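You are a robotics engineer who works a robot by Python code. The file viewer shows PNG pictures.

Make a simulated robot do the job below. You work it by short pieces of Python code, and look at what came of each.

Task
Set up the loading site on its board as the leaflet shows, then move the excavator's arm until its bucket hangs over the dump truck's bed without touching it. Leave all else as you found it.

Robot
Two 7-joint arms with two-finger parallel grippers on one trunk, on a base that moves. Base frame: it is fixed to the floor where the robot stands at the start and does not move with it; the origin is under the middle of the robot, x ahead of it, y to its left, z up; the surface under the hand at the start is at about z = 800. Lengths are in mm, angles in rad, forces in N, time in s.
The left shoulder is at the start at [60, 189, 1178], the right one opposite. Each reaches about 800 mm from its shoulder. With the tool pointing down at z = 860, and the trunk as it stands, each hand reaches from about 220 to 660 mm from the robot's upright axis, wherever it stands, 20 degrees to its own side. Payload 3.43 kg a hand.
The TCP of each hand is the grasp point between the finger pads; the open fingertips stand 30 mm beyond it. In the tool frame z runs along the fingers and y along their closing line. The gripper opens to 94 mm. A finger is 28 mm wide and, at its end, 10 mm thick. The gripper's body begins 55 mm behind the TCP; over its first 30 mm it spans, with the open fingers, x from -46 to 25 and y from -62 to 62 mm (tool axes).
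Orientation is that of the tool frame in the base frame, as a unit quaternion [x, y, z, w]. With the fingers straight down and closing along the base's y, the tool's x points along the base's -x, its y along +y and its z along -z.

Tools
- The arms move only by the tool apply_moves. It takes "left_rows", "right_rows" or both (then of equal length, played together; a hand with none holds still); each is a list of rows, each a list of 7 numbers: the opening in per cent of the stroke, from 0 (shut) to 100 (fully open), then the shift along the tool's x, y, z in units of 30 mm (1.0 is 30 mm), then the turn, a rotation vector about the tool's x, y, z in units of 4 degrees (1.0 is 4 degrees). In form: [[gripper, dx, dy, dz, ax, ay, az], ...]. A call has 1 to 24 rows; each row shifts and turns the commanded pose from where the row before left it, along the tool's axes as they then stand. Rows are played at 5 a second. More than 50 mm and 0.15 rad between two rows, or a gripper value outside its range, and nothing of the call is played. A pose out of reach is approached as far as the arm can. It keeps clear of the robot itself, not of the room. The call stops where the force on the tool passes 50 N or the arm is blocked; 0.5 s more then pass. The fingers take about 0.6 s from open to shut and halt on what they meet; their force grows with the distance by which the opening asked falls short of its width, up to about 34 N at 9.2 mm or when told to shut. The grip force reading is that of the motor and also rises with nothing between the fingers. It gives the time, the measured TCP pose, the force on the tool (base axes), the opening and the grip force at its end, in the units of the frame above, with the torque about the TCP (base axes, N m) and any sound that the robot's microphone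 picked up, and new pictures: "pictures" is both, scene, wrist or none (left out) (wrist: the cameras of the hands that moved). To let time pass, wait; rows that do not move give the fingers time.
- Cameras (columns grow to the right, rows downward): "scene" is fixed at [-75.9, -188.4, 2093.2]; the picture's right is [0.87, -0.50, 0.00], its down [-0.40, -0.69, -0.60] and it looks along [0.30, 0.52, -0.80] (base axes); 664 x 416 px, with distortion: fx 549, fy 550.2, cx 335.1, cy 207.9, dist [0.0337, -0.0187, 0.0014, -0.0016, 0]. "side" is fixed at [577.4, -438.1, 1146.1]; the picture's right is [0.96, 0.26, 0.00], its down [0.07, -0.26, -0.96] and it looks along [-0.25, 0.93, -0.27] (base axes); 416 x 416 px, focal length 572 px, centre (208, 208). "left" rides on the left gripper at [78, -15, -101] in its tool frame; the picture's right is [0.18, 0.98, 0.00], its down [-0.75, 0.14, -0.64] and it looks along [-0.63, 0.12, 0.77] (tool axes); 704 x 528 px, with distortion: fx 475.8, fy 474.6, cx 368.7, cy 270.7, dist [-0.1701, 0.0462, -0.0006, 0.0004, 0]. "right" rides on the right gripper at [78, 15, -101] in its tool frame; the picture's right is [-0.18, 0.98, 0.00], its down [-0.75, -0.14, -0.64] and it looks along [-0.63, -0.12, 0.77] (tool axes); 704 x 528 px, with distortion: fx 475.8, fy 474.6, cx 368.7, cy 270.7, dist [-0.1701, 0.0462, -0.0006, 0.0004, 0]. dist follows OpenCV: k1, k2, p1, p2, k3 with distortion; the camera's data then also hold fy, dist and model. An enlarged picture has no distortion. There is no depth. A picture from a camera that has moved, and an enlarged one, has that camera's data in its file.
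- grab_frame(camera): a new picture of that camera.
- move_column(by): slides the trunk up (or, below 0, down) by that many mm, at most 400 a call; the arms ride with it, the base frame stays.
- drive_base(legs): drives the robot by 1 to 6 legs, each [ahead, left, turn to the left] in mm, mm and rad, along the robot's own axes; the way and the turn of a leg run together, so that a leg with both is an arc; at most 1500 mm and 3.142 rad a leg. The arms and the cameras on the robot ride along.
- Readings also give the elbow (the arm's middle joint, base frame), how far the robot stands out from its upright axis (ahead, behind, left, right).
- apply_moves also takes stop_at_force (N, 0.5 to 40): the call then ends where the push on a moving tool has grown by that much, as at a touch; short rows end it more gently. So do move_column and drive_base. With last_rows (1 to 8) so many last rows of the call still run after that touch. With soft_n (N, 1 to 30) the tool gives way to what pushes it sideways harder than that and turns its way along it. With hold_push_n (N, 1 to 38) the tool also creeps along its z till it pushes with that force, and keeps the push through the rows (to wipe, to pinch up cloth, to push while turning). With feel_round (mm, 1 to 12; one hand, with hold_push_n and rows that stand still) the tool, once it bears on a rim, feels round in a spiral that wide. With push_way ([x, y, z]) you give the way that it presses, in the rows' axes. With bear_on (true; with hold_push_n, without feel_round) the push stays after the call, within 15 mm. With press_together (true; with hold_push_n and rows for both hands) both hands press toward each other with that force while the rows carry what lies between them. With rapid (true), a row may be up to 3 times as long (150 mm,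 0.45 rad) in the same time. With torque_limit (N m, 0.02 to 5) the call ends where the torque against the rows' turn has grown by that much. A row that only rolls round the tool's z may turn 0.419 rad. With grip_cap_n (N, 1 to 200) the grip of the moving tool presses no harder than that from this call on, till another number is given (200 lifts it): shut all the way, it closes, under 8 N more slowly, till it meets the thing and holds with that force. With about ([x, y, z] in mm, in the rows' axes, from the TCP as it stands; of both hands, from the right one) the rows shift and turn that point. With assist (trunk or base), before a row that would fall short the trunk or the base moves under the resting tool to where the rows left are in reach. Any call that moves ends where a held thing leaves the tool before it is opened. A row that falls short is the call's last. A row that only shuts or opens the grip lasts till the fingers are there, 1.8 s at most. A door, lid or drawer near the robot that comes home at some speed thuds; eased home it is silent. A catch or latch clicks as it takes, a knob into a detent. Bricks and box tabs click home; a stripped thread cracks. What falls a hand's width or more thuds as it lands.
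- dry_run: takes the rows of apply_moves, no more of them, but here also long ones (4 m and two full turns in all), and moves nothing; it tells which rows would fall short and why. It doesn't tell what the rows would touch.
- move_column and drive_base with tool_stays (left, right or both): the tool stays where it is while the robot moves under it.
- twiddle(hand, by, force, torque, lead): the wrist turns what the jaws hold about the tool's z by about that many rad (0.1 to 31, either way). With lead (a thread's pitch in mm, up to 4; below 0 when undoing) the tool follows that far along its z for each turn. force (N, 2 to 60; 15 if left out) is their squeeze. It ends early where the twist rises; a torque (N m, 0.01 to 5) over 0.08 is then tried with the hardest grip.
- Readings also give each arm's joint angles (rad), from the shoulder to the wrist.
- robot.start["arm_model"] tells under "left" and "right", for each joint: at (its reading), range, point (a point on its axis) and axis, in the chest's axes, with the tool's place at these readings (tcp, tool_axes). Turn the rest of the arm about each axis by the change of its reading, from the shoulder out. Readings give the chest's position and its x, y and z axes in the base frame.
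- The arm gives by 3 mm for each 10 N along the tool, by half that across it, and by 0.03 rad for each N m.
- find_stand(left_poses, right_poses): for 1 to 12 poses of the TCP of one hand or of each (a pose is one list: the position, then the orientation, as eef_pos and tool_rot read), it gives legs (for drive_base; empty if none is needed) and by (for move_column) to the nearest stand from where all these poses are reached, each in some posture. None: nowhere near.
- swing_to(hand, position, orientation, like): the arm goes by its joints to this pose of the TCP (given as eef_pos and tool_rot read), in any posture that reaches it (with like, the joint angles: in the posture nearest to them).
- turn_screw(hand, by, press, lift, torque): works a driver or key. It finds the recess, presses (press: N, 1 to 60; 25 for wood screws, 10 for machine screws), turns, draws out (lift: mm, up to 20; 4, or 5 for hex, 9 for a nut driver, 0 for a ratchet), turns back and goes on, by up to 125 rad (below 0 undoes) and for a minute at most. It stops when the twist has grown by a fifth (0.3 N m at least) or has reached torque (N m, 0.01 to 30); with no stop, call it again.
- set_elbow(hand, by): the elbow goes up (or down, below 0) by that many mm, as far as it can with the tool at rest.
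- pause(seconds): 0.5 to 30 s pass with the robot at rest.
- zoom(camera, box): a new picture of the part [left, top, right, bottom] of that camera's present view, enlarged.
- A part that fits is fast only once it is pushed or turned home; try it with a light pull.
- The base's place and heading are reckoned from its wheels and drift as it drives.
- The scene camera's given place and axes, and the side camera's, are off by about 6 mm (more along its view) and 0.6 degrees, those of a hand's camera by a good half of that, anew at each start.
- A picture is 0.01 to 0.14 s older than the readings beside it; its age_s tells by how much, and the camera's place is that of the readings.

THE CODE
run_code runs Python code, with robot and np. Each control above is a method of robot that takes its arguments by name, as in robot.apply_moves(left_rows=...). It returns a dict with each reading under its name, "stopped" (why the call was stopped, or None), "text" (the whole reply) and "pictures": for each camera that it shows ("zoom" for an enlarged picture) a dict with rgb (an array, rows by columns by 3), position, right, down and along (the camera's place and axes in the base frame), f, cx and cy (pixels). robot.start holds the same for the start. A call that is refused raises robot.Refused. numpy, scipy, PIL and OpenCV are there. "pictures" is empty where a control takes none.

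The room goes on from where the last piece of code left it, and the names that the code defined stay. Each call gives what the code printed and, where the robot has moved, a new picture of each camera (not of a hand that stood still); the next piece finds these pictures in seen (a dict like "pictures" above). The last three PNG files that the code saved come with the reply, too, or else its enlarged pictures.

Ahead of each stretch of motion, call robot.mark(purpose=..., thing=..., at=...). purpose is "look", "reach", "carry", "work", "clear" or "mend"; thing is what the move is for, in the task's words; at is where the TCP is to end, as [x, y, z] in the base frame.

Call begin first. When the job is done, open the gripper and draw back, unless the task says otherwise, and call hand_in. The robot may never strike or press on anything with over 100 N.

Request:
begin()

```text
The code runs in /workdir/runs/start0.
t: 0.0
left_eef_pos: [317.5, 382.7, 992.3]
left_tool_rot: [-0.001, 1.0, 0.0, -0.002]
left_contact_force: [0.2, -0.3, 0.2]
left_moment: [0.0, -0.02, 0.0]
left_opening: 93.9
left_grip_force: 0.1
left_joint angles: [0.648, 0.161, 0.641, 1.855, 0.0, 0.487, -0.646]
left_elbow: [188.1, 288.7, 1421.9]
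right_eef_pos: [348.3, 22.2, 1036.8]
right_tool_rot: [0.0, 1.0, -0.001, -0.001]
right_contact_force: [-0.4, 1.0, -1.1]
right_moment: [-0.01, 0.01, 0.0]
right_opening: 94.2
right_grip_force: 0.0
right_joint angles: [-0.628, 0.288, 0.34, 1.869, 0.0, 0.644, 0.628]
right_elbow: [192.6, -91.4, 1438.6]
trunk travel left (down, up): [-750.0, 240.0]
robot x, y, heading: [1.7, 0.9, -0.006]
stands out: [405.0, 230.0, 445.0, 279.0]
chest position: [1.6, 1.1, 1177.2]
chest axes: [[1.0, 0.0, -0.0011], [0.0, 1.0, -0.0011], [0.0011, 0.0011, 1.0]]
at 0 s; pictures: scene, right, left, side
```

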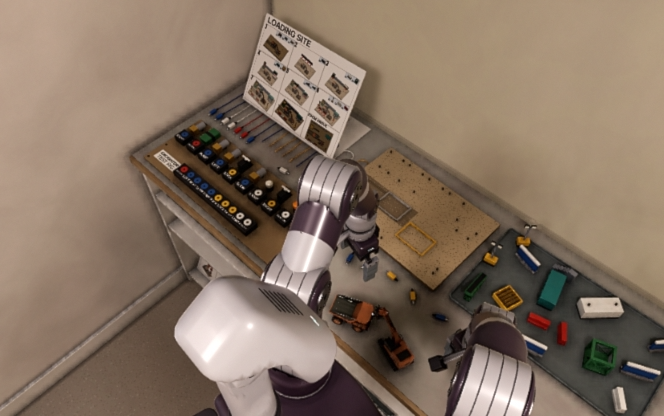

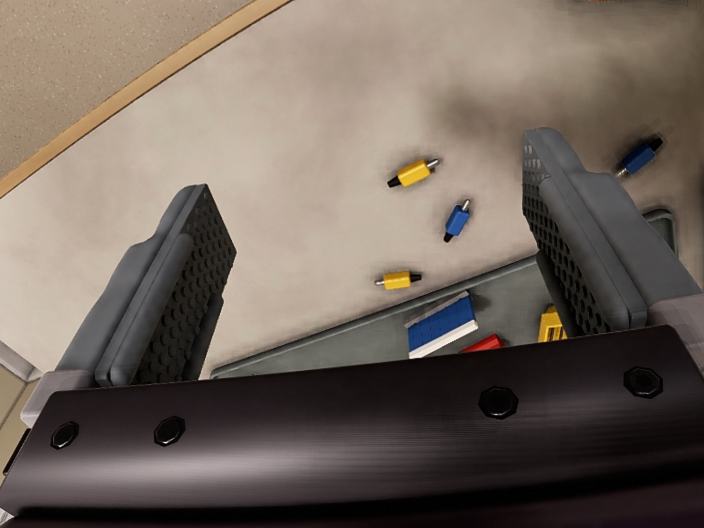

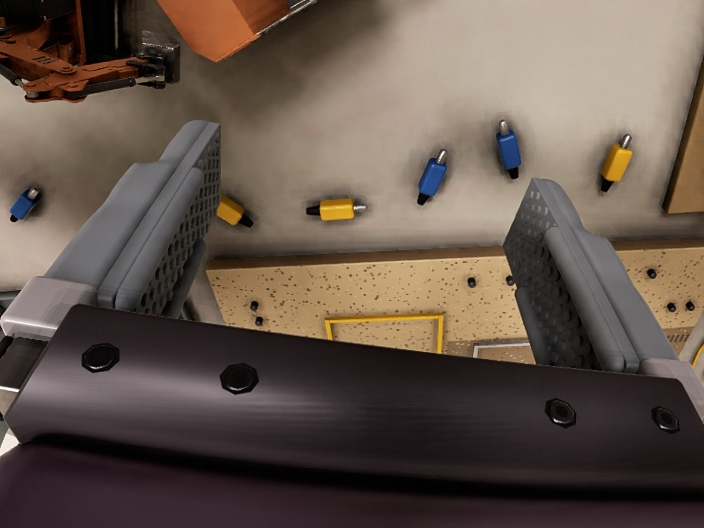

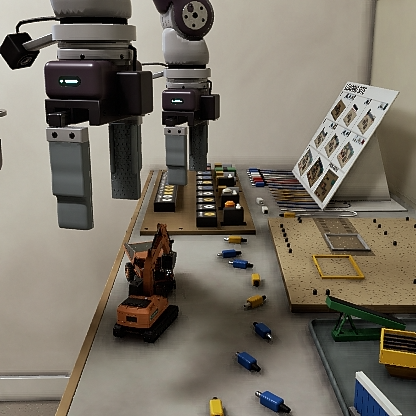

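```python
from PIL import Image
import cv2
print(robot.start.keys())
print(robot.start['pictures']['scene'].keys())
def z(cam, box, name=None):
    r=robot.zoom(camera=cam, box=box)
    p=r['pictures']['zoom']
    if name: Image.fromarray(p['rgb']).save(name)
    return p
p=z('scene',[235,5,375,165],'a.png'); print({k:v for k,v in p.items() if k!='rgb'}, p['rgb'].shape)
p=z('scene',[340,130,520,300],'b.png')
p=z('scene',[440,210,664,416],'c.png')
```

```text
dict_keys(['stopped', 'text', 't', 'left_eef_pos', 'left_tool_rot', 'left_contact_force', 'left_moment', 'left_opening', 'left_grip_force', 'left_joint angles', 'left_elbow', 'right_eef_pos', 'right_tool_rot', 'right_contact_force', 'right_moment', 'right_opening', 'right_grip_force', 'right_joint angles', 'right_elbow', 'trunk travel left (down, up)', 'robot x, y, heading', 'stands out', 'chest position', 'chest axes', 'pictures', 'arm_model'])
dict_keys(['position', 'right', 'down', 'along', 'f', 'cx', 'cy', 'fy', 'dist', 'model', 'age_s', 'rgb'])
{'position': array([ -75.9, -188.4, 2093.2]), 'right': array([ 0.8665, -0.4991,  0.    ]), 'down': array([-0.3989, -0.6925, -0.6011]), 'along': array([ 0.3   ,  0.5208, -0.7992]), 'f': 1431.0, 'cx': 410.1, 'cy': 526.4, 'age_s': 0.096} (415, 664, 3)
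at 0 s; pictures: a.png, b.png, c.png
```

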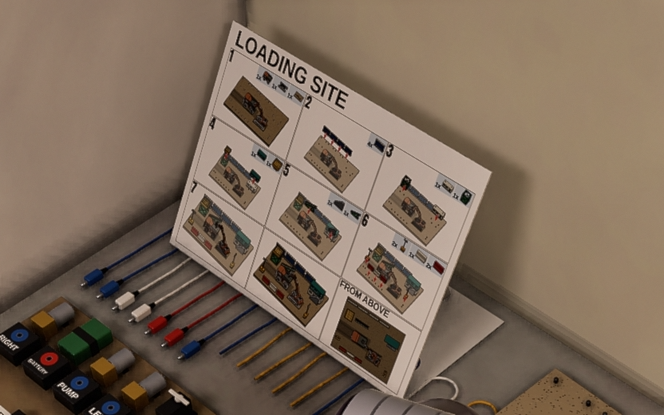

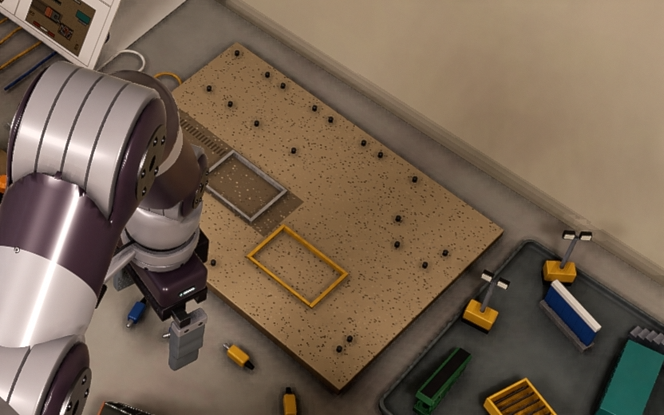

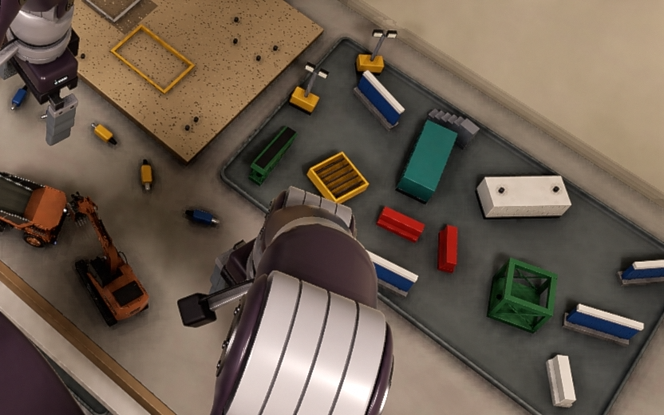

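```python
p=z('scene',[260,10,335,70],'a.png'); print(p['f'],p['rgb'].shape)
p=z('scene',[300,45,375,105],'b.png')
p=z('scene',[245,50,320,110],'c.png')
```

```text
3821.0 (415, 664, 3)
at 0 s; pictures: a.png, b.png, c.png
```

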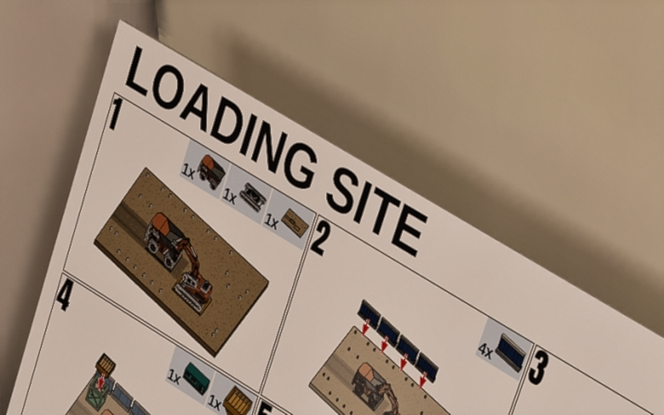

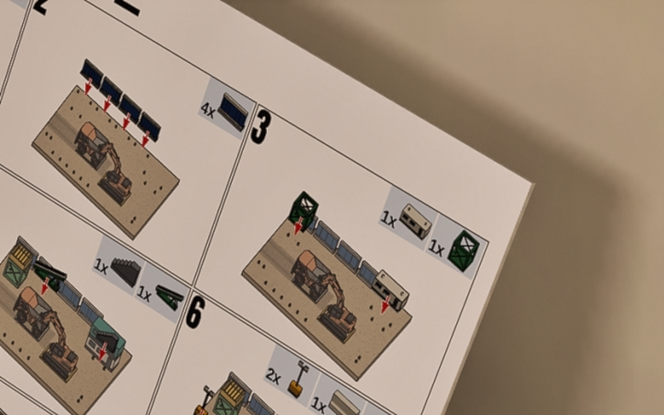

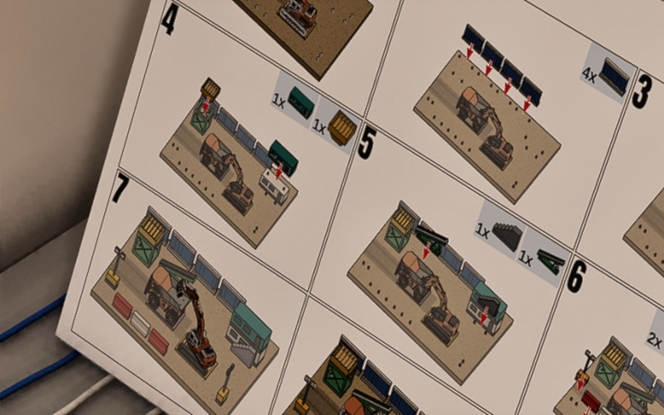

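```python
p=z('scene',[268,95,345,158],'a.png'); print(p['f'],p['rgb'].shape)
p=z('side',[285,75,405,215],'b.png'); print(p['f'],p['rgb'].shape)
p=z('scene',[240,65,300,135],'c.png')
```

```text
3626.6 (415, 664, 3)
1698.1 (416, 416, 3)
at 0 s; pictures: a.png, b.png, c.png
```

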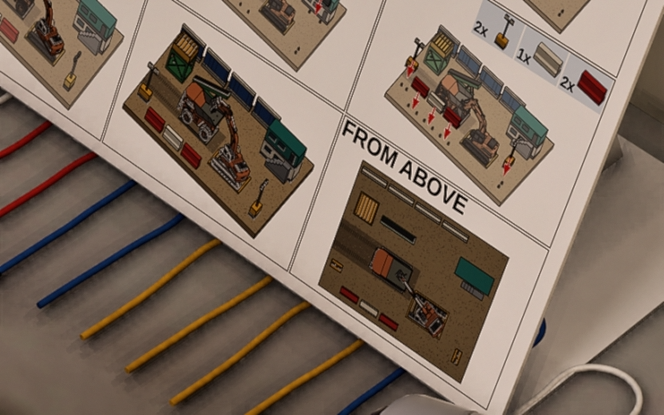

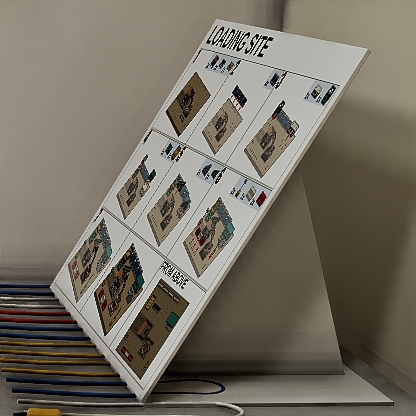

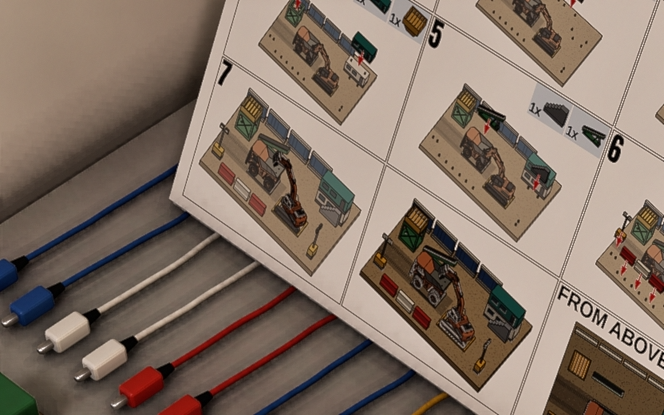

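```python
from scipy.spatial.transform import Rotation as R
def camR(p): return np.array([p['right'],p['down'],p['along']],float)
def ray(p,uv):
    uv=np.atleast_2d(np.array(uv,float))
    K=np.array([[p['f'],0,p['cx']],[0,p.get('fy',p['f']),p['cy']],[0,0,1]],float)
    d=p.get('dist',None)
    if d is not None and np.any(d):
        n=cv2.undistortPointsIter(uv.reshape(-1,1,2),K,np.array(d,float),None,None,(3,50,1e-9)).reshape(-1,2)
    else:
        n=(uv-[K[0,2],K[1,2]])/[K[0,0],K[1,1]]
    v=np.c_[n,np.ones(len(n))]@camR(p)
    return v/np.linalg.norm(v,axis=1)[:,None]
def bp(p,uv,zz):
    v=ray(p,uv); o=np.array(p['position'],float)
    t=(zz-o[2])/v[:,2]
    return np.squeeze(o+v*t[:,None])
def proj(p,X):
    X=np.atleast_2d(np.array(X,float))
    c=(X-np.array(p['position'],float))@camR(p).T
    x=c[:,0]/c[:,2]; y=c[:,1]/c[:,2]
    d=p.get('dist',None)
    if d is not None and np.any(d):
        k1,k2,p1,p2,k3=d; r2=x*x+y*y; s=1+k1*r2+k2*r2*r2+k3*r2**3
        x,y=x*s+2*p1*x*y+p2*(r2+2*x*x), y*s+p1*(r2+2*y*y)+2*p2*x*y
    return np.squeeze(np.c_[x*p['f']+p['cx'], y*p.get('fy',p['f'])+p['cy']])
def tri(*obs):
    A=np.zeros((3,3)); b=np.zeros(3); L=[]
    for p,uv in obs:
        v=ray(p,uv)[0]; o=np.array(p['position'],float); M=np.eye(3)-np.outer(v,v); A+=M; b+=M@o; L.append((M,o))
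    X=np.linalg.solve(A,b)
    return X,[round(float(np.linalg.norm(M@(X-o))),1) for M,o in L]
def save(a,n): Image.fromarray(a).save(n)
np.set_printoptions(precision=1,suppress=True,linewidth=160)
S0=robot.start['pictures']
# big mosaic of a camera view at 6x
def mosaic(cam,box,mag=6):
    base=S0[cam] if cam in('scene','side') else robot.grab_frame(camera=cam)['pictures'][cam]
    H,W=base['rgb'].shape[:2]
    l,t,r,b=box
    f=base['f']*mag
    out=dict(position=base['position'],right=base['right'],down=base['down'],along=base['along'],f=f,cx=(base['cx']-l)*mag,cy=(base['cy']-t)*mag)
    w,h=int((r-l)*mag),int((b-t)*mag)
    acc=np.zeros((h,w,3)); wt=np.zeros((h,w))
    tw,th=W/mag,H/mag
    nx=max(1,int(np.ceil((r-l-tw)/(tw*0.8)))+1); ny=max(1,int(np.ceil((b-t-th)/(th*0.8)))+1)
    for x0 in (np.linspace(l,r-tw,nx) if nx>1 else [(l+r-tw)/2]):
        for y0 in (np.linspace(t,b-th,ny) if ny>1 else [(t+b-th)/2]):
            x0=float(np.clip(x0,0,W-tw)); y0=float(np.clip(y0,0,H-th))
            q=robot.zoom(camera=cam,box=[x0,y0,x0+tw,y0+th])['pictures']['zoom']
            Kq=np.array([[q['f'],0,q['cx']],[0,q['f'],q['cy']],[0,0,1]]); Ko=np.array([[f,0,out['cx']],[0,f,out['cy']],[0,0,1]])
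            Hm=Ko@camR(out)@camR(q).T@np.linalg.inv(Kq)
            im=cv2.warpPerspective(q['rgb'],Hm,(w,h),flags=cv2.INTER_CUBIC,borderMode=cv2.BORDER_REPLICATE).astype(float)
            hh,ww=q['rgb'].shape[:2]
            m=np.minimum.outer(np.minimum(np.arange(hh),np.arange(hh)[::-1]),np.minimum(np.arange(ww),np.arange(ww)[::-1])).astype(np.float32)
            m=cv2.warpPerspective(m,Hm,(w,h))
            acc+=im*m[...,None]; wt+=m
    out['rgb']=np.clip(acc/np.maximum(wt,1e-6)[...,None],0,255).astype(np.uint8)
    return out
LM=mosaic('scene',[235,5,375,165])
print(LM['rgb'].shape); save(LM['rgb'],'a.png')
```

```text
(960, 840, 3)
at 0 s; pictures: a.png
```

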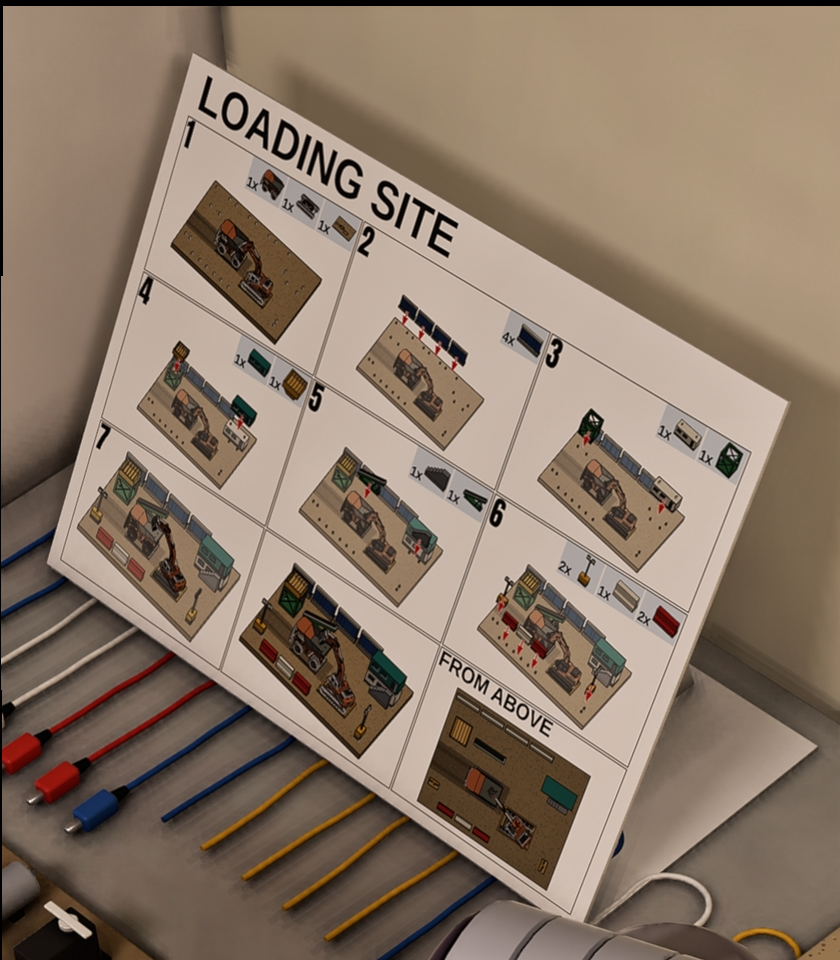

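```python
src=np.float32([[193,54],[788,402],[584,925],[48,565]])
W,H=2400,2100
Hm=cv2.getPerspectiveTransform(src,np.float32([[0,0],[W,0],[W,H],[0,H]]))
LF=cv2.warpPerspective(LM['rgb'],Hm,(W,H),flags=cv2.INTER_LANCZOS4)
LF=np.clip(LF*1.35,0,255).astype(np.uint8)
save(cv2.resize(LF,(1200,1050),interpolation=cv2.INTER_AREA),'a.png')
save(cv2.resize(LF[1430:2080,1580:2400],None,fx=1.4,fy=1.4,interpolation=cv2.INTER_CUBIC),'b.png')
save(LF[1430:2080,0:1600],'c.png')
```

```text
at 0 s; pictures: a.png, b.png, c.png
```

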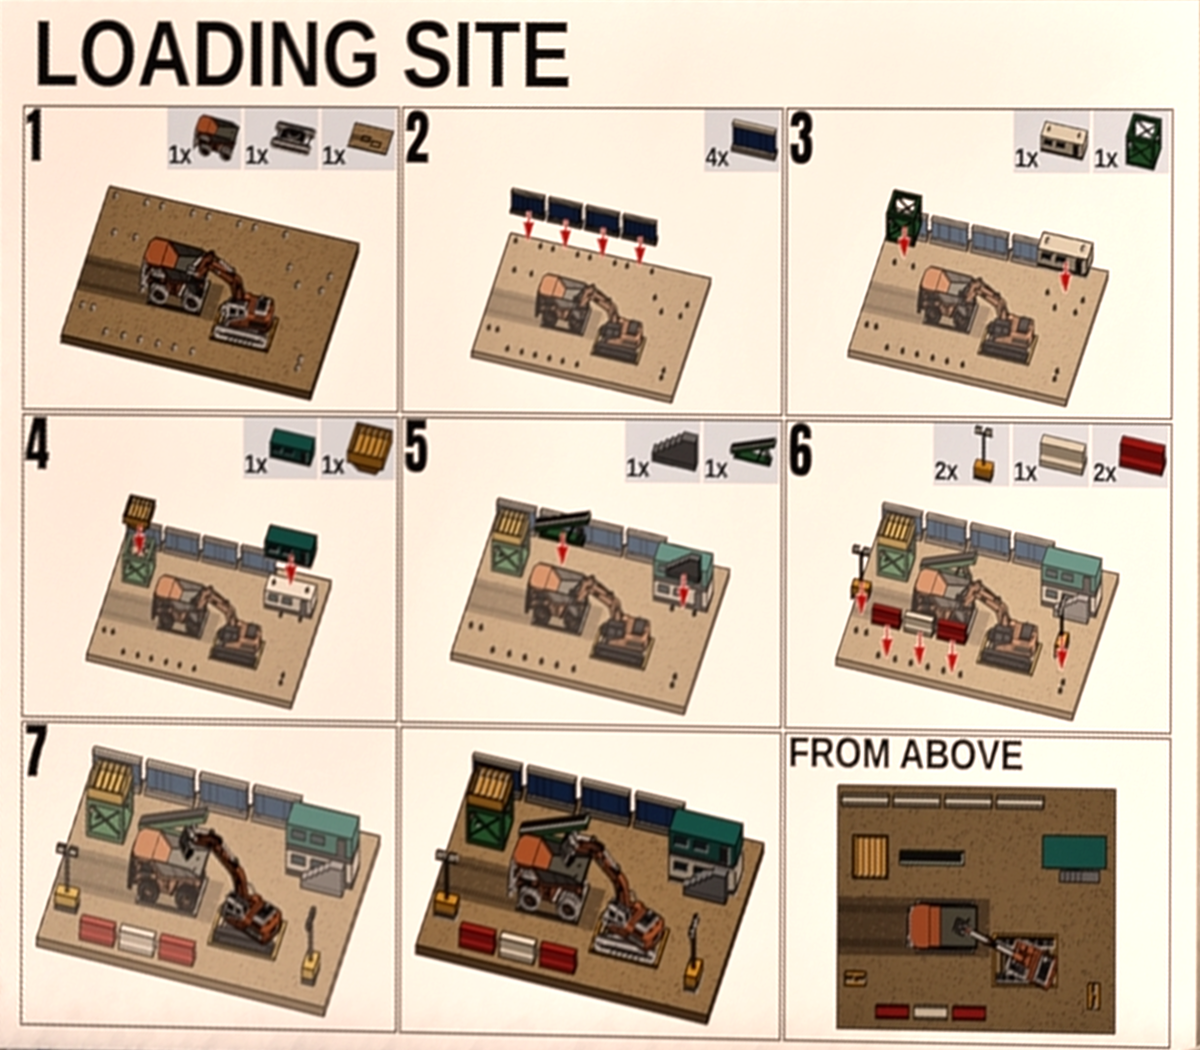

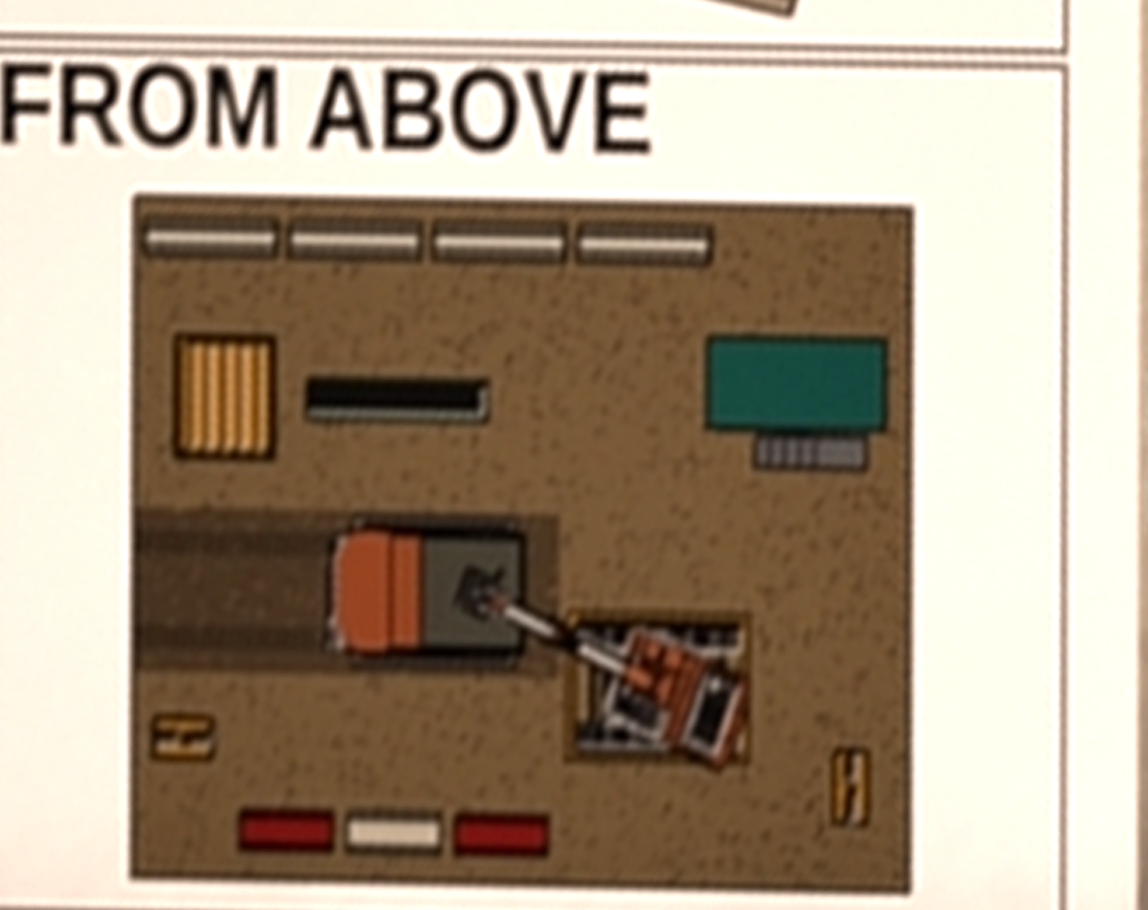

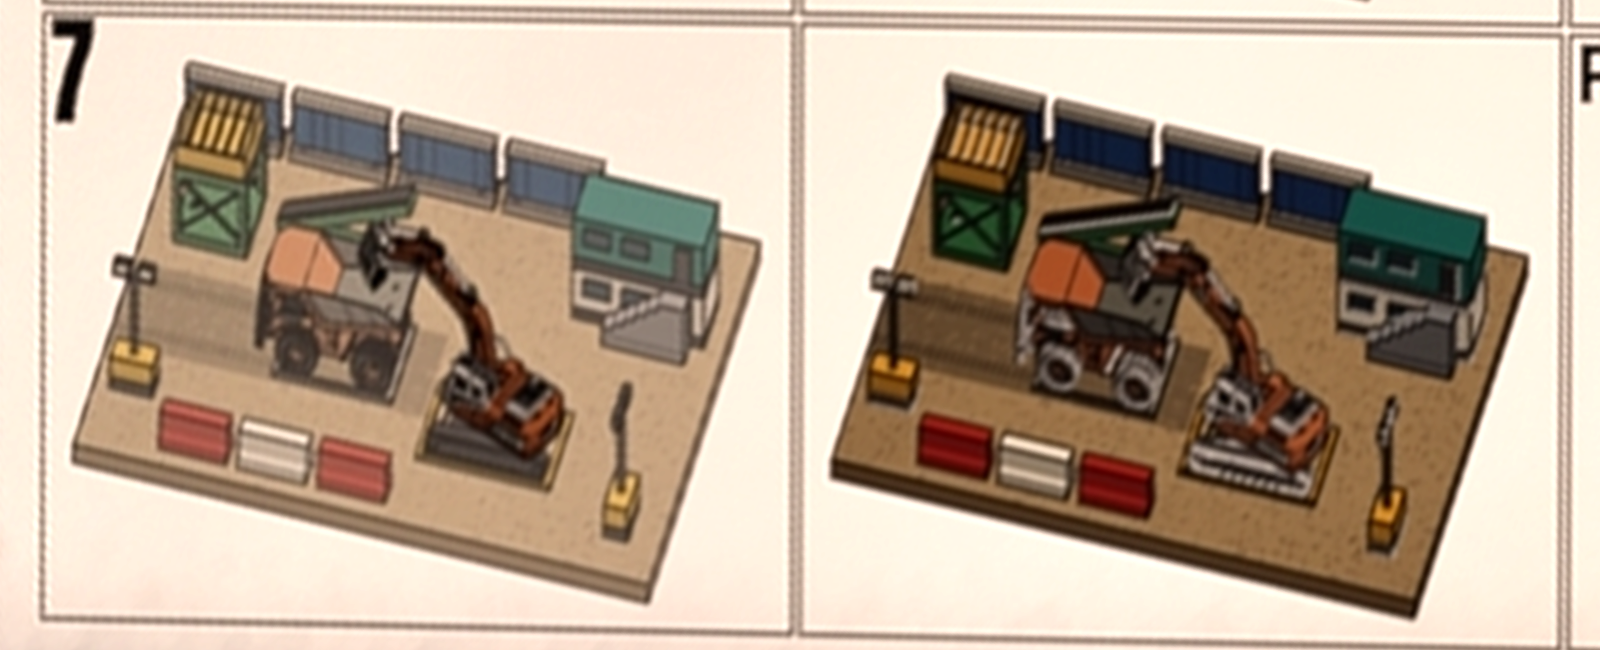

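```python
TM=mosaic('scene',[440,215,664,416]); save(TM['rgb'],'a.png')
BM=mosaic('scene',[340,135,510,300]); save(BM['rgb'],'b.png')
VM=mosaic('scene',[315,270,445,385]); save(cv2.resize(VM['rgb'],None,fx=1.5,fy=1.5,interpolation=cv2.INTER_CUBIC),'c.png')
```

```text
at 0 s; pictures: a.png, b.png, c.png
```

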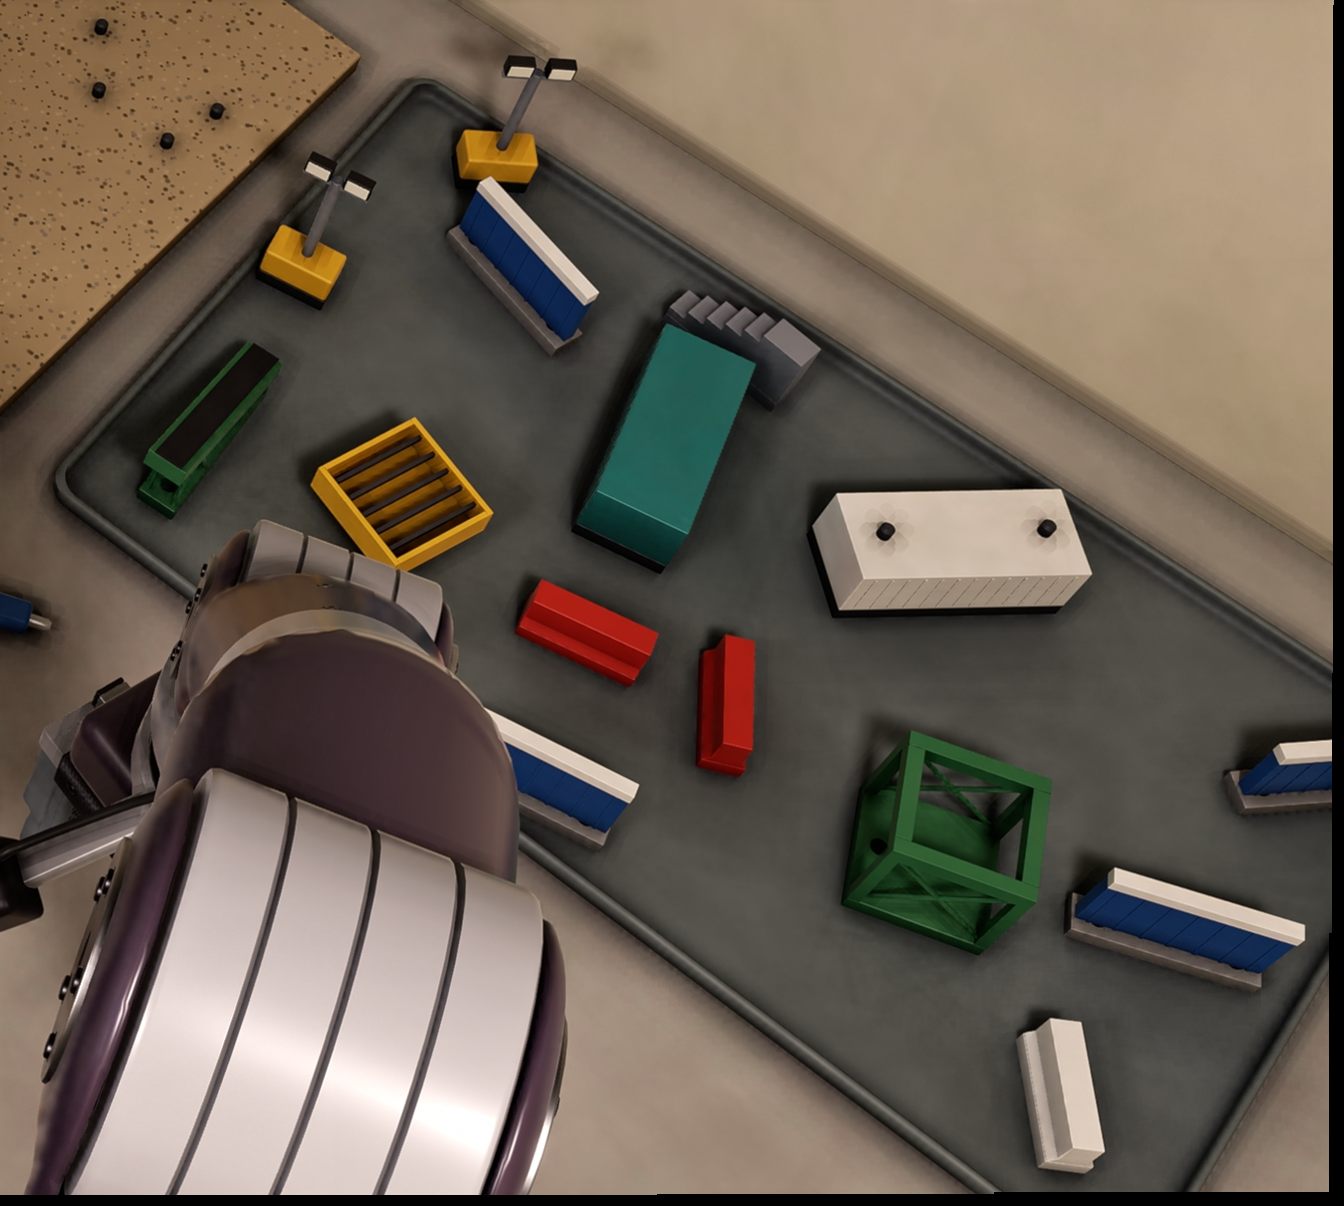

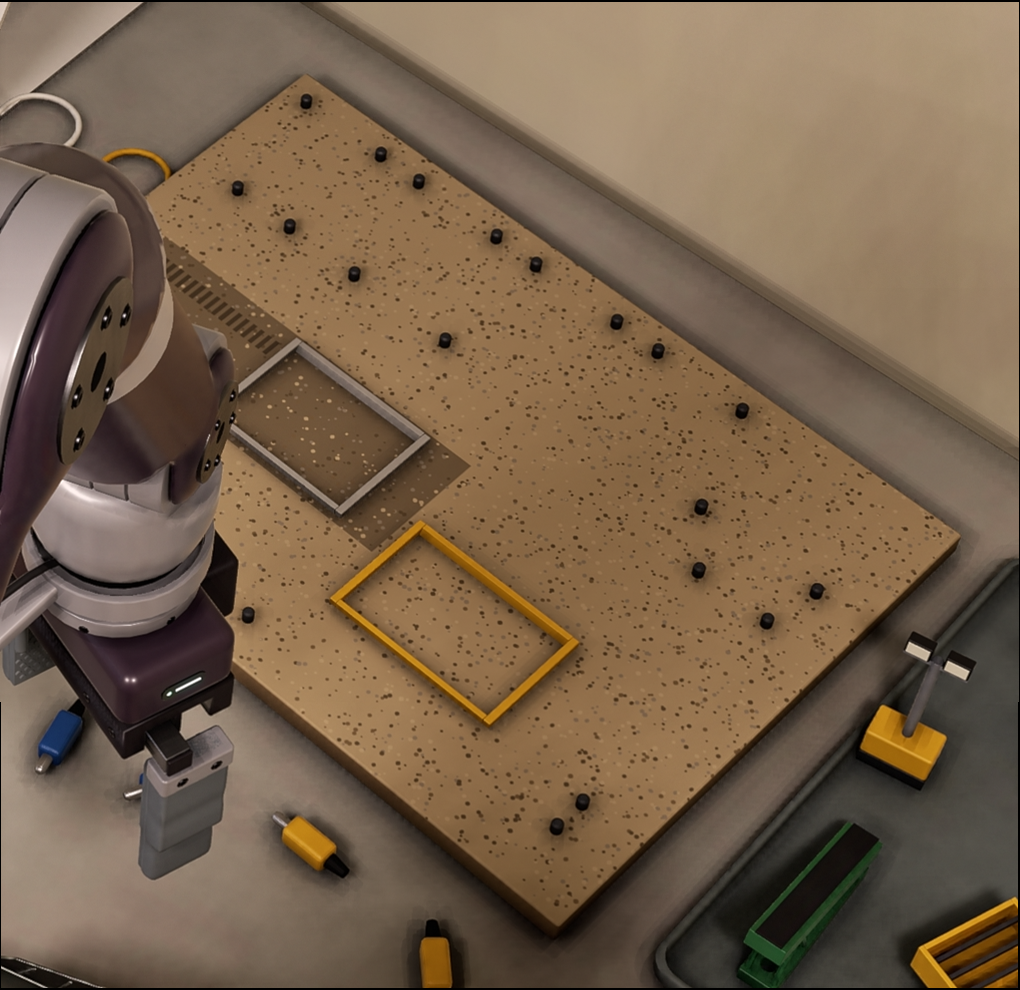

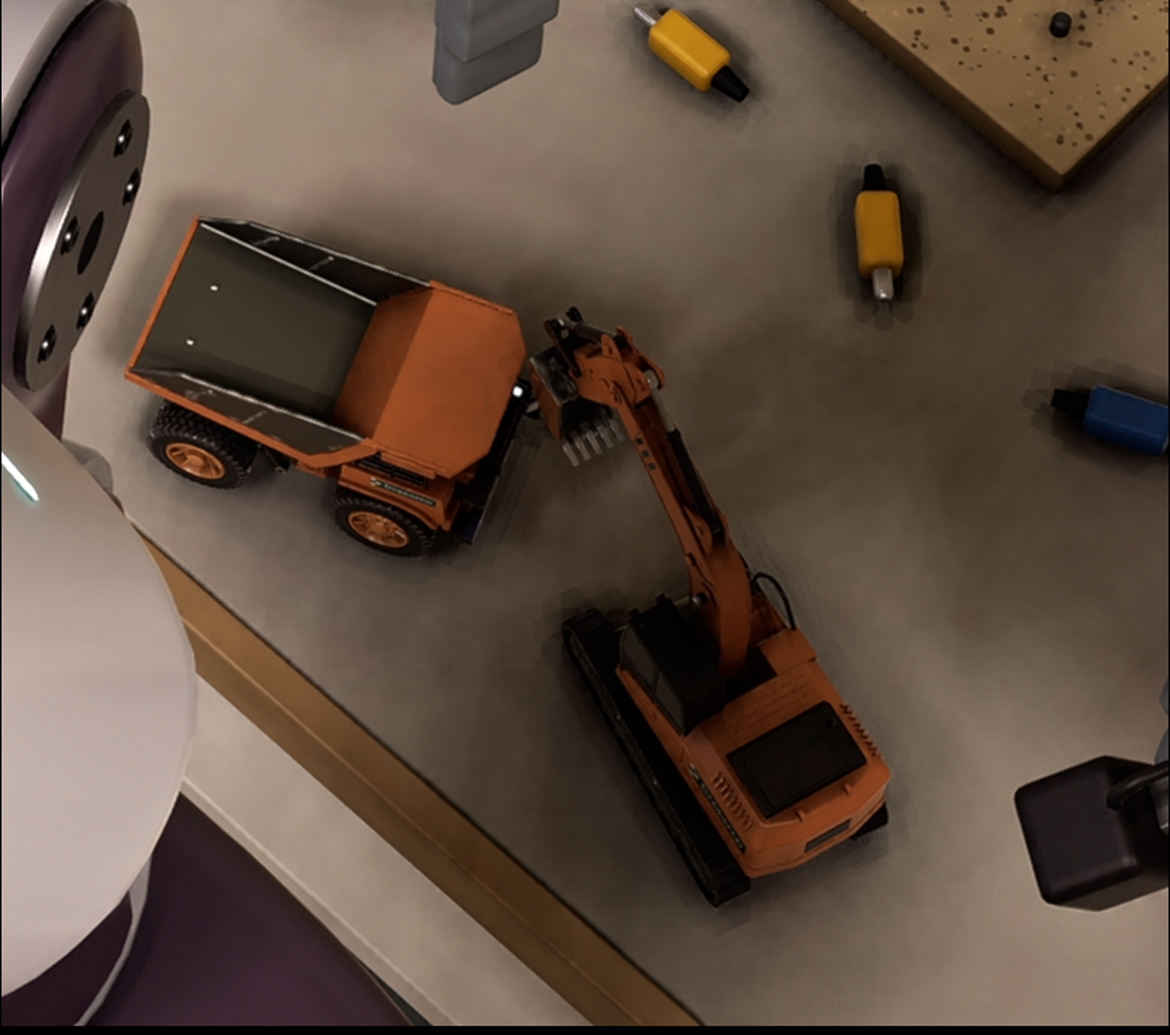

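```python
SV=mosaic('side',[100,205,210,355]); save(cv2.resize(np.clip(SV['rgb']*1.4,0,255).astype(np.uint8),None,fx=1.3,fy=1.3,interpolation=cv2.INTER_CUBIC),'a.png')
SB=mosaic('side',[260,200,416,416]); save(SB['rgb'],'b.png')
LV=mosaic('left',[0,0,330,130],mag=4); save(np.clip(LV['rgb']*1.4,0,255).astype(np.uint8),'c.png')
```

```text
at 0 s; pictures: a.png, b.png, c.png
```

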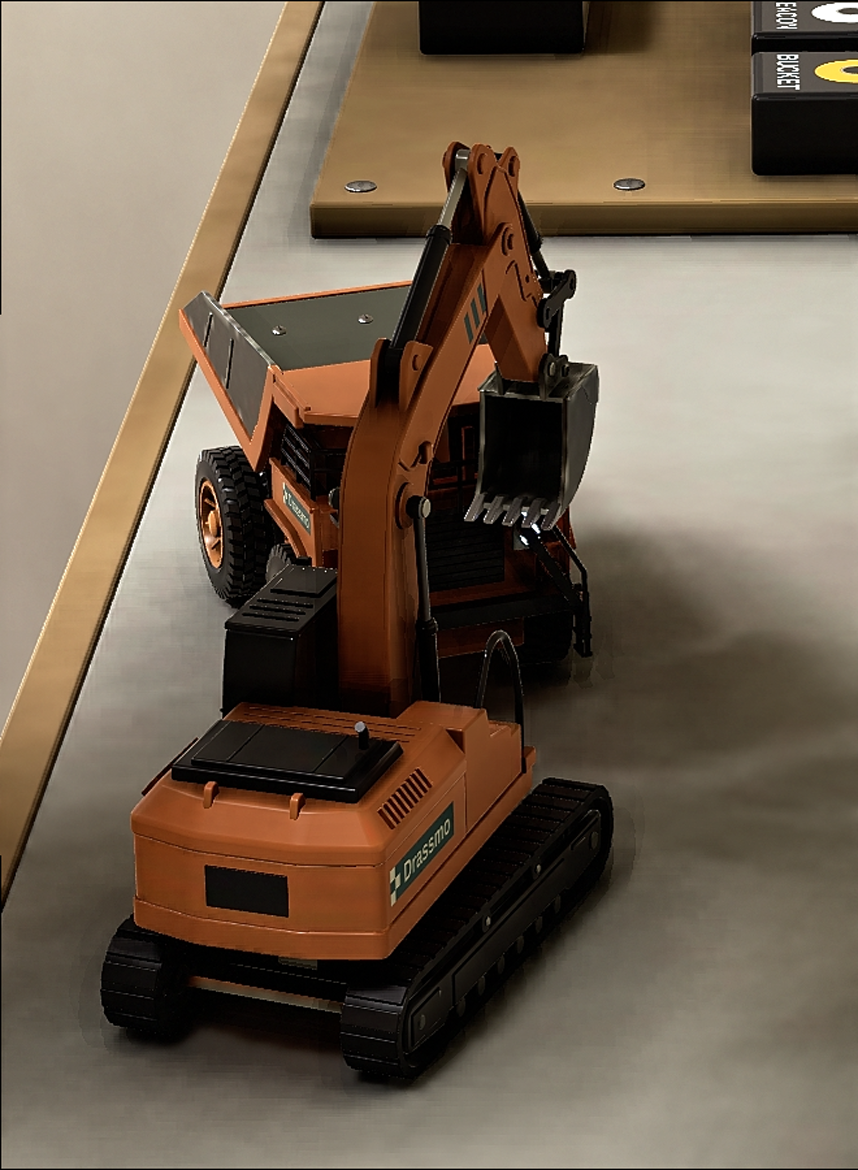

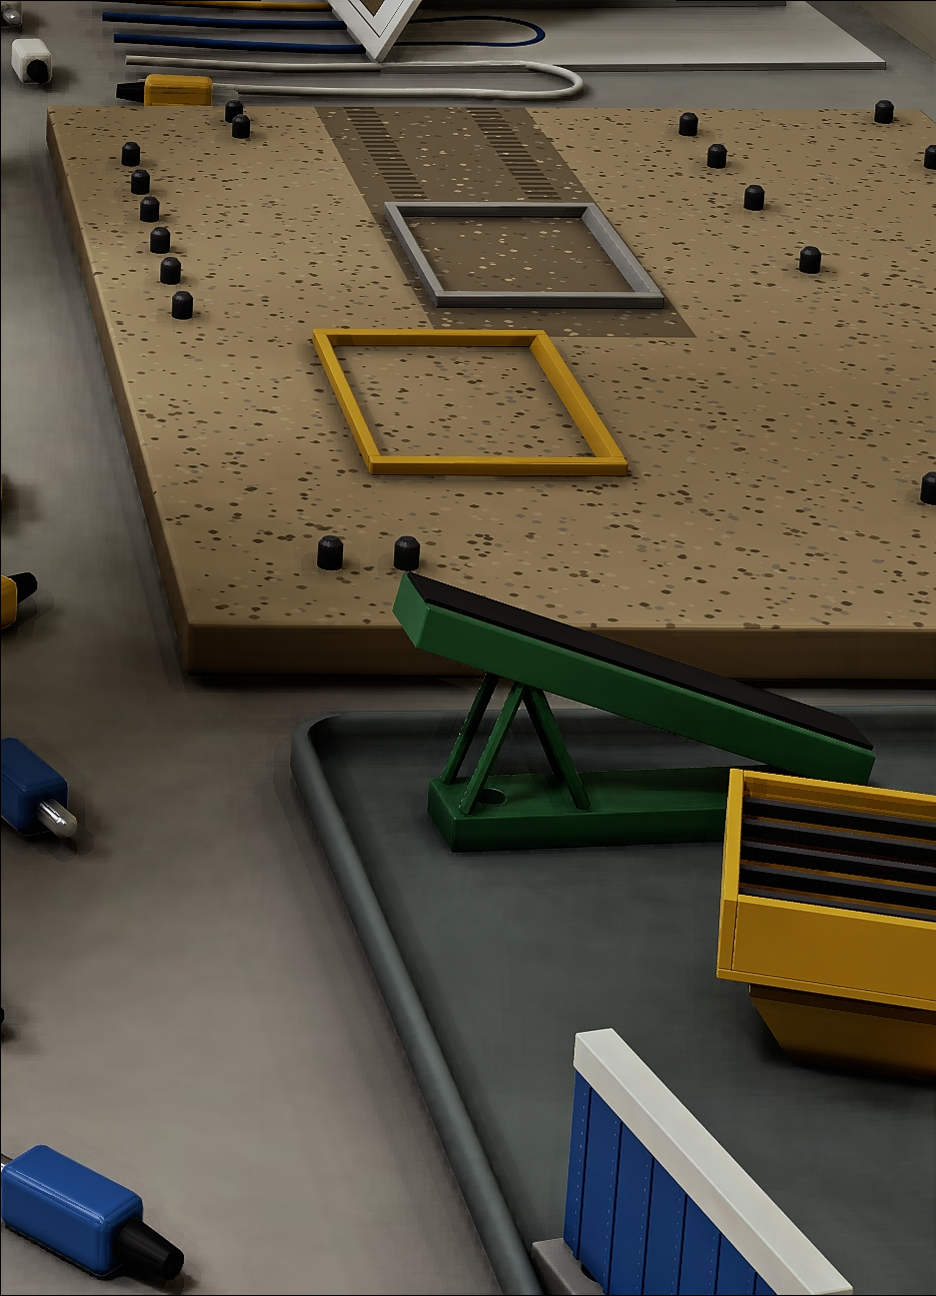

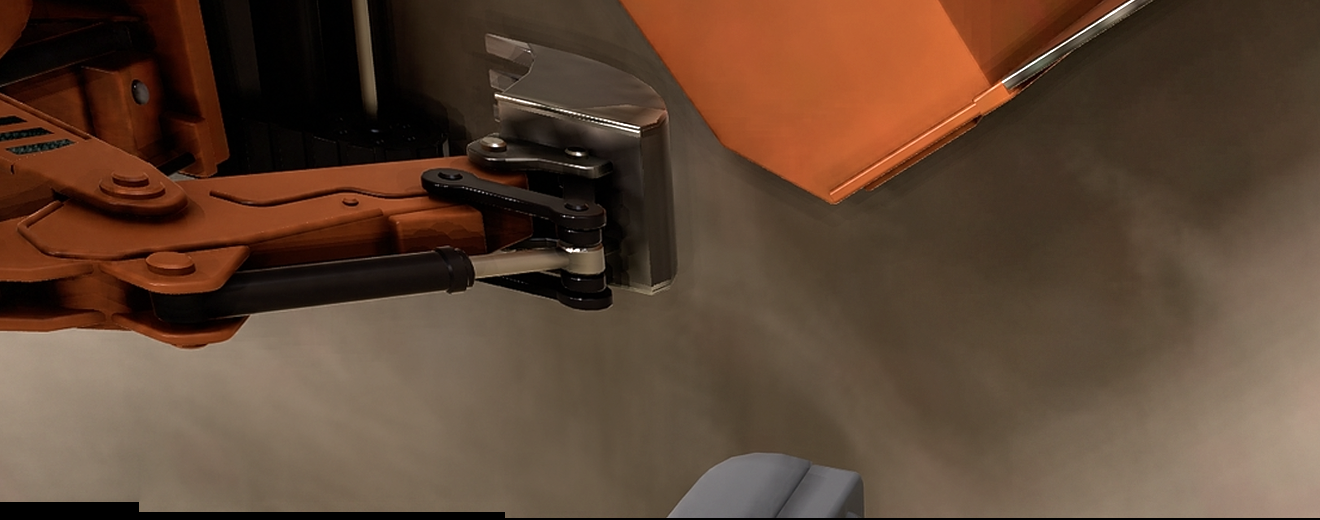

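```python
pairs={'lampR_far':((582,802),(406,553)),'lampR_near':((556,826),(330,552)),'bar6':((248,615),(182,305)),
'fr1':((237,188),(688,124)),'fr2':((289,226),(716,155)),'cv1':((354,274),(754,197)),'cv2':((445,340),(810,260)),
'f1':((306,101),(883,111)),'f2':((381,154),(931,156)),'st1':((698,570),(929,488)),
'Yk_nl':((331,599),(314,330)),'Yk_fl':((421,521),(544,331)),'Yk_fr':((579,641),(627,461)),'Yk_nr':((489,721),(369,460)),
'Gk_fl':((298,339),(596,203)),'Gk_fr':((431,436),(663,296)),'Gk_nr':((339,515),(435,295)),'corner_nr':((556,925),(188,625))}
for k,(a,b) in pairs.items(): print(k,*tri((BM,a),(SB,b)))
print('board corners',bp(BM,[(305,73),(960,537),(556,925)],815))
tr={'lampA':(303,262),'lampB':(497,150),'fence1':(535,240),'conv':(213,410),'hopper':(402,492),'teal':(670,430),'stairs':(745,330),'white':(962,535),'red1':(592,618),'red2':(738,690),'fence2':(560,755),'frame':(968,815),'fence3':(1206,903),'fence4':(1340,750),'wbar':(1075,1090)}
for k,v in tr.items(): print(k,bp(TM,v,835))
print('truck',bp(VM,np.array([(300,350)])/1.5,850),'exc',bp(VM,np.array([(770,740)])/1.5,840))
print(robot.start['arm_model'])
```

```text
lampR_far [542.6 332.7 811.2] [1.3, 1.3]
lampR_near [525.1 328.5 811.2] [1.3, 1.3]
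bar6 [468.2 493.5 810.3] [1.8, 1.8]
fr1 [609.  720.8 809.1] [2.6, 2.6]
fr2 [617.6 685.3 809.6] [2.4, 2.4]
cv1 [628.5 641.9 809.7] [2.4, 2.4]
cv2 [643.4 583.4 809.9] [2.0, 2.0]
f1 [673.5 753.7 809.3] [2.5, 2.5]
f2 [685.8 702.2 810. ] [2.1, 2.1]
st1 [665.6 408.  811. ] [1.2, 1.2]
Yk_nl [506.7 481.4 810.8] [1.8, 1.8]
Yk_fl [569.  497.3 810.9] [1.8, 1.8]
Yk_fr [592.6 403.2 812. ] [1.4, 1.4]
Yk_nr [530.1 388.1 811.9] [0.7, 0.7]
Gk_fl [580.5 620.6 810.3] [2.5, 2.5]
Gk_fr [601.6 536.5 811.1] [1.3, 1.3]
Gk_nr [537.5 520.2 810.6] [2.1, 2.1]
corner_nr [497.  289.4 806.8] [0.8, 0.8]
board corners [[677.9 765.4 815. ]
 [781.4 358.8 815. ]
 [492.5 285.9 815. ]]
lampA [672.4 276.  835. ]
lampB [788.2 278.5 835. ]
fence1 [770.1 233.  835. ]
conv [590.1 236.8 835. ]
hopper [634.9 165.4 835. ]
teal [754.8 130.7 835. ]
stairs [818.5 151.4 835. ]
white [826.3  31.7 835. ]
red1 [664.6  80.9 835. ]
red2 [694.2  26.9 835. ]
fence2 [611.7  41.9 835. ]
frame [735.5 -58.8 835. ]
fence3 [ 789.4 -131.5  835. ]
fence4 [ 886.7 -114.1  835. ]
wbar [ 688.6 -157.8  835. ]
truck [262.3 332.8 850. ] exc [314.8 177.2 840. ]
{'left': {'at': [0.64682, 0.16005, 0.64001, 1.85511, -0.00035, 0.48642, -0.64647], 'range': [[-2.25147, 2.25147], [-0.31416, 2.70526], [-0.45379, 1.65806], [0.03491, 2.56563], [-2.86234, 2.86234], [-2.00713, 0.95993], [-3.00197, 3.00197]], 'point': [[58.9, 187.6, -99.3], [58.8, 187.5, 0.7], [78.8, 202.6, 157.4], [188.9, 285.7, 243.4], [245.7, 328.6, 183.2], [314.5, 380.6, 20.7], [314.6, 380.7, -49.3]], 'axis': [[-0.0011, -0.0011, 1.0], [-0.6026, 0.798, 0.0003], [-0.6026, 0.798, 0.0003], [-0.6026, 0.798, 0.0003], [-0.374, -0.2827, 0.8833], [-0.6024, 0.7982, 0.0004], [-0.001, -0.0013, 1.0]], 'slides': [False, False, False, False, False, False, False], 'tcp': [314.7, 380.9, -184.3], 'tool_axes':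 [[-1.0, 0.0001, -0.001], [0.0001, 1.0, 0.0013], [0.001, 0.0013, -1.0]]}, 'right': {'at': [-0.62849, 0.28868, 0.34034, 1.8689, 0.0, 0.64385, 0.62849], 'range': [[-2.25147, 2.25147], [-0.31416, 2.70526], [-0.45379, 1.65806], [0.03491, 2.56563], [-2.86234, 2.86234], [-2.00713, 0.95993], [-3.00197, 3.00197]], 'point': [[58.9, -190.0, -99.7], [58.8, -190.2, 0.2], [95.2, -163.8, 152.5], [193.3, -92.5, 260.7], [257.8, -45.6, 212.4], [347.2, 19.5, 65.4], [347.3, 19.6, -4.6]], 'axis': [[0.0011, 0.0011, -1.0], [-0.5879, 0.8089, 0.0003], [-0.5879, 0.8089, 0.0003], [-0.5879, 0.8089, 0.0003], [0.4863, 0.3538, -0.799], [-0.588, 0.8089, 0.0003], [0.001, 0.001, -1.0]], 'slides': [False, False, False, False, False, False, False], 'tcp': [347.4, 19.7, -139.6], 'tool_axes': [[-1.0, 0.0, -0.001], [0.0, 1.0, 0.001], [0.001, 0.001, -1.0]]}}
at 0 s; pictures: none, as the robot has not moved
```

```python
p=z('scene',[110,130,450,416],'a.png')
p=z('side',[0,150,266,416],'b.png')
print(bp(VM,np.array([(150,535),(700,1025),(180,620),(630,1020)])/1.5,792))
print(bp(S0['scene'],[(130,155),(245,85),(270,10),(420,416),(664,310)],792))
U=np.array([0.247,-0.969,0]);V=np.array([0.969,0.247,0])
def qdown(yaw): # yaw: direction of tool -x (forward) in base
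    return (R.from_euler('z',yaw)*R.from_quat([0,1,0,0])).as_quat()
print(robot.find_stand(left_poses=[[680,728,850]+list(qdown(0.25+np.pi/2))]))
print(robot.find_stand(right_poses=[[680,728,850]+list(qdown(0.25+np.pi/2))]))
print(robot.find_stand(right_poses=[[886,-114,850]+list(qdown(0.25+np.pi/2))]))
```

```text
[[212.  328.9 792. ]
 [269.3 134.8 792. ]
 [206.6 302.6 792. ]
 [254.  145.2 792. ]]
[[ -47.  1167.   792. ]
 [ 407.6 1292.1  792. ]
 [ 684.  1657.3  792. ]
 [ 284.    44.7  792. ]
 [ 985.6  -49.5  792. ]]
{'stopped': None, 'text': 'legs: None\nby: None', 'legs': None, 'by': None, 'pictures': {}}
{'stopped': None, 'text': 'legs: None\nby: None', 'legs': None, 'by': None, 'pictures': {}}
{'stopped': None, 'text': 'legs: None\nby: None', 'legs': None, 'by': None, 'pictures': {}}
at 0 s; pictures: scene, side, a.png, b.png
```

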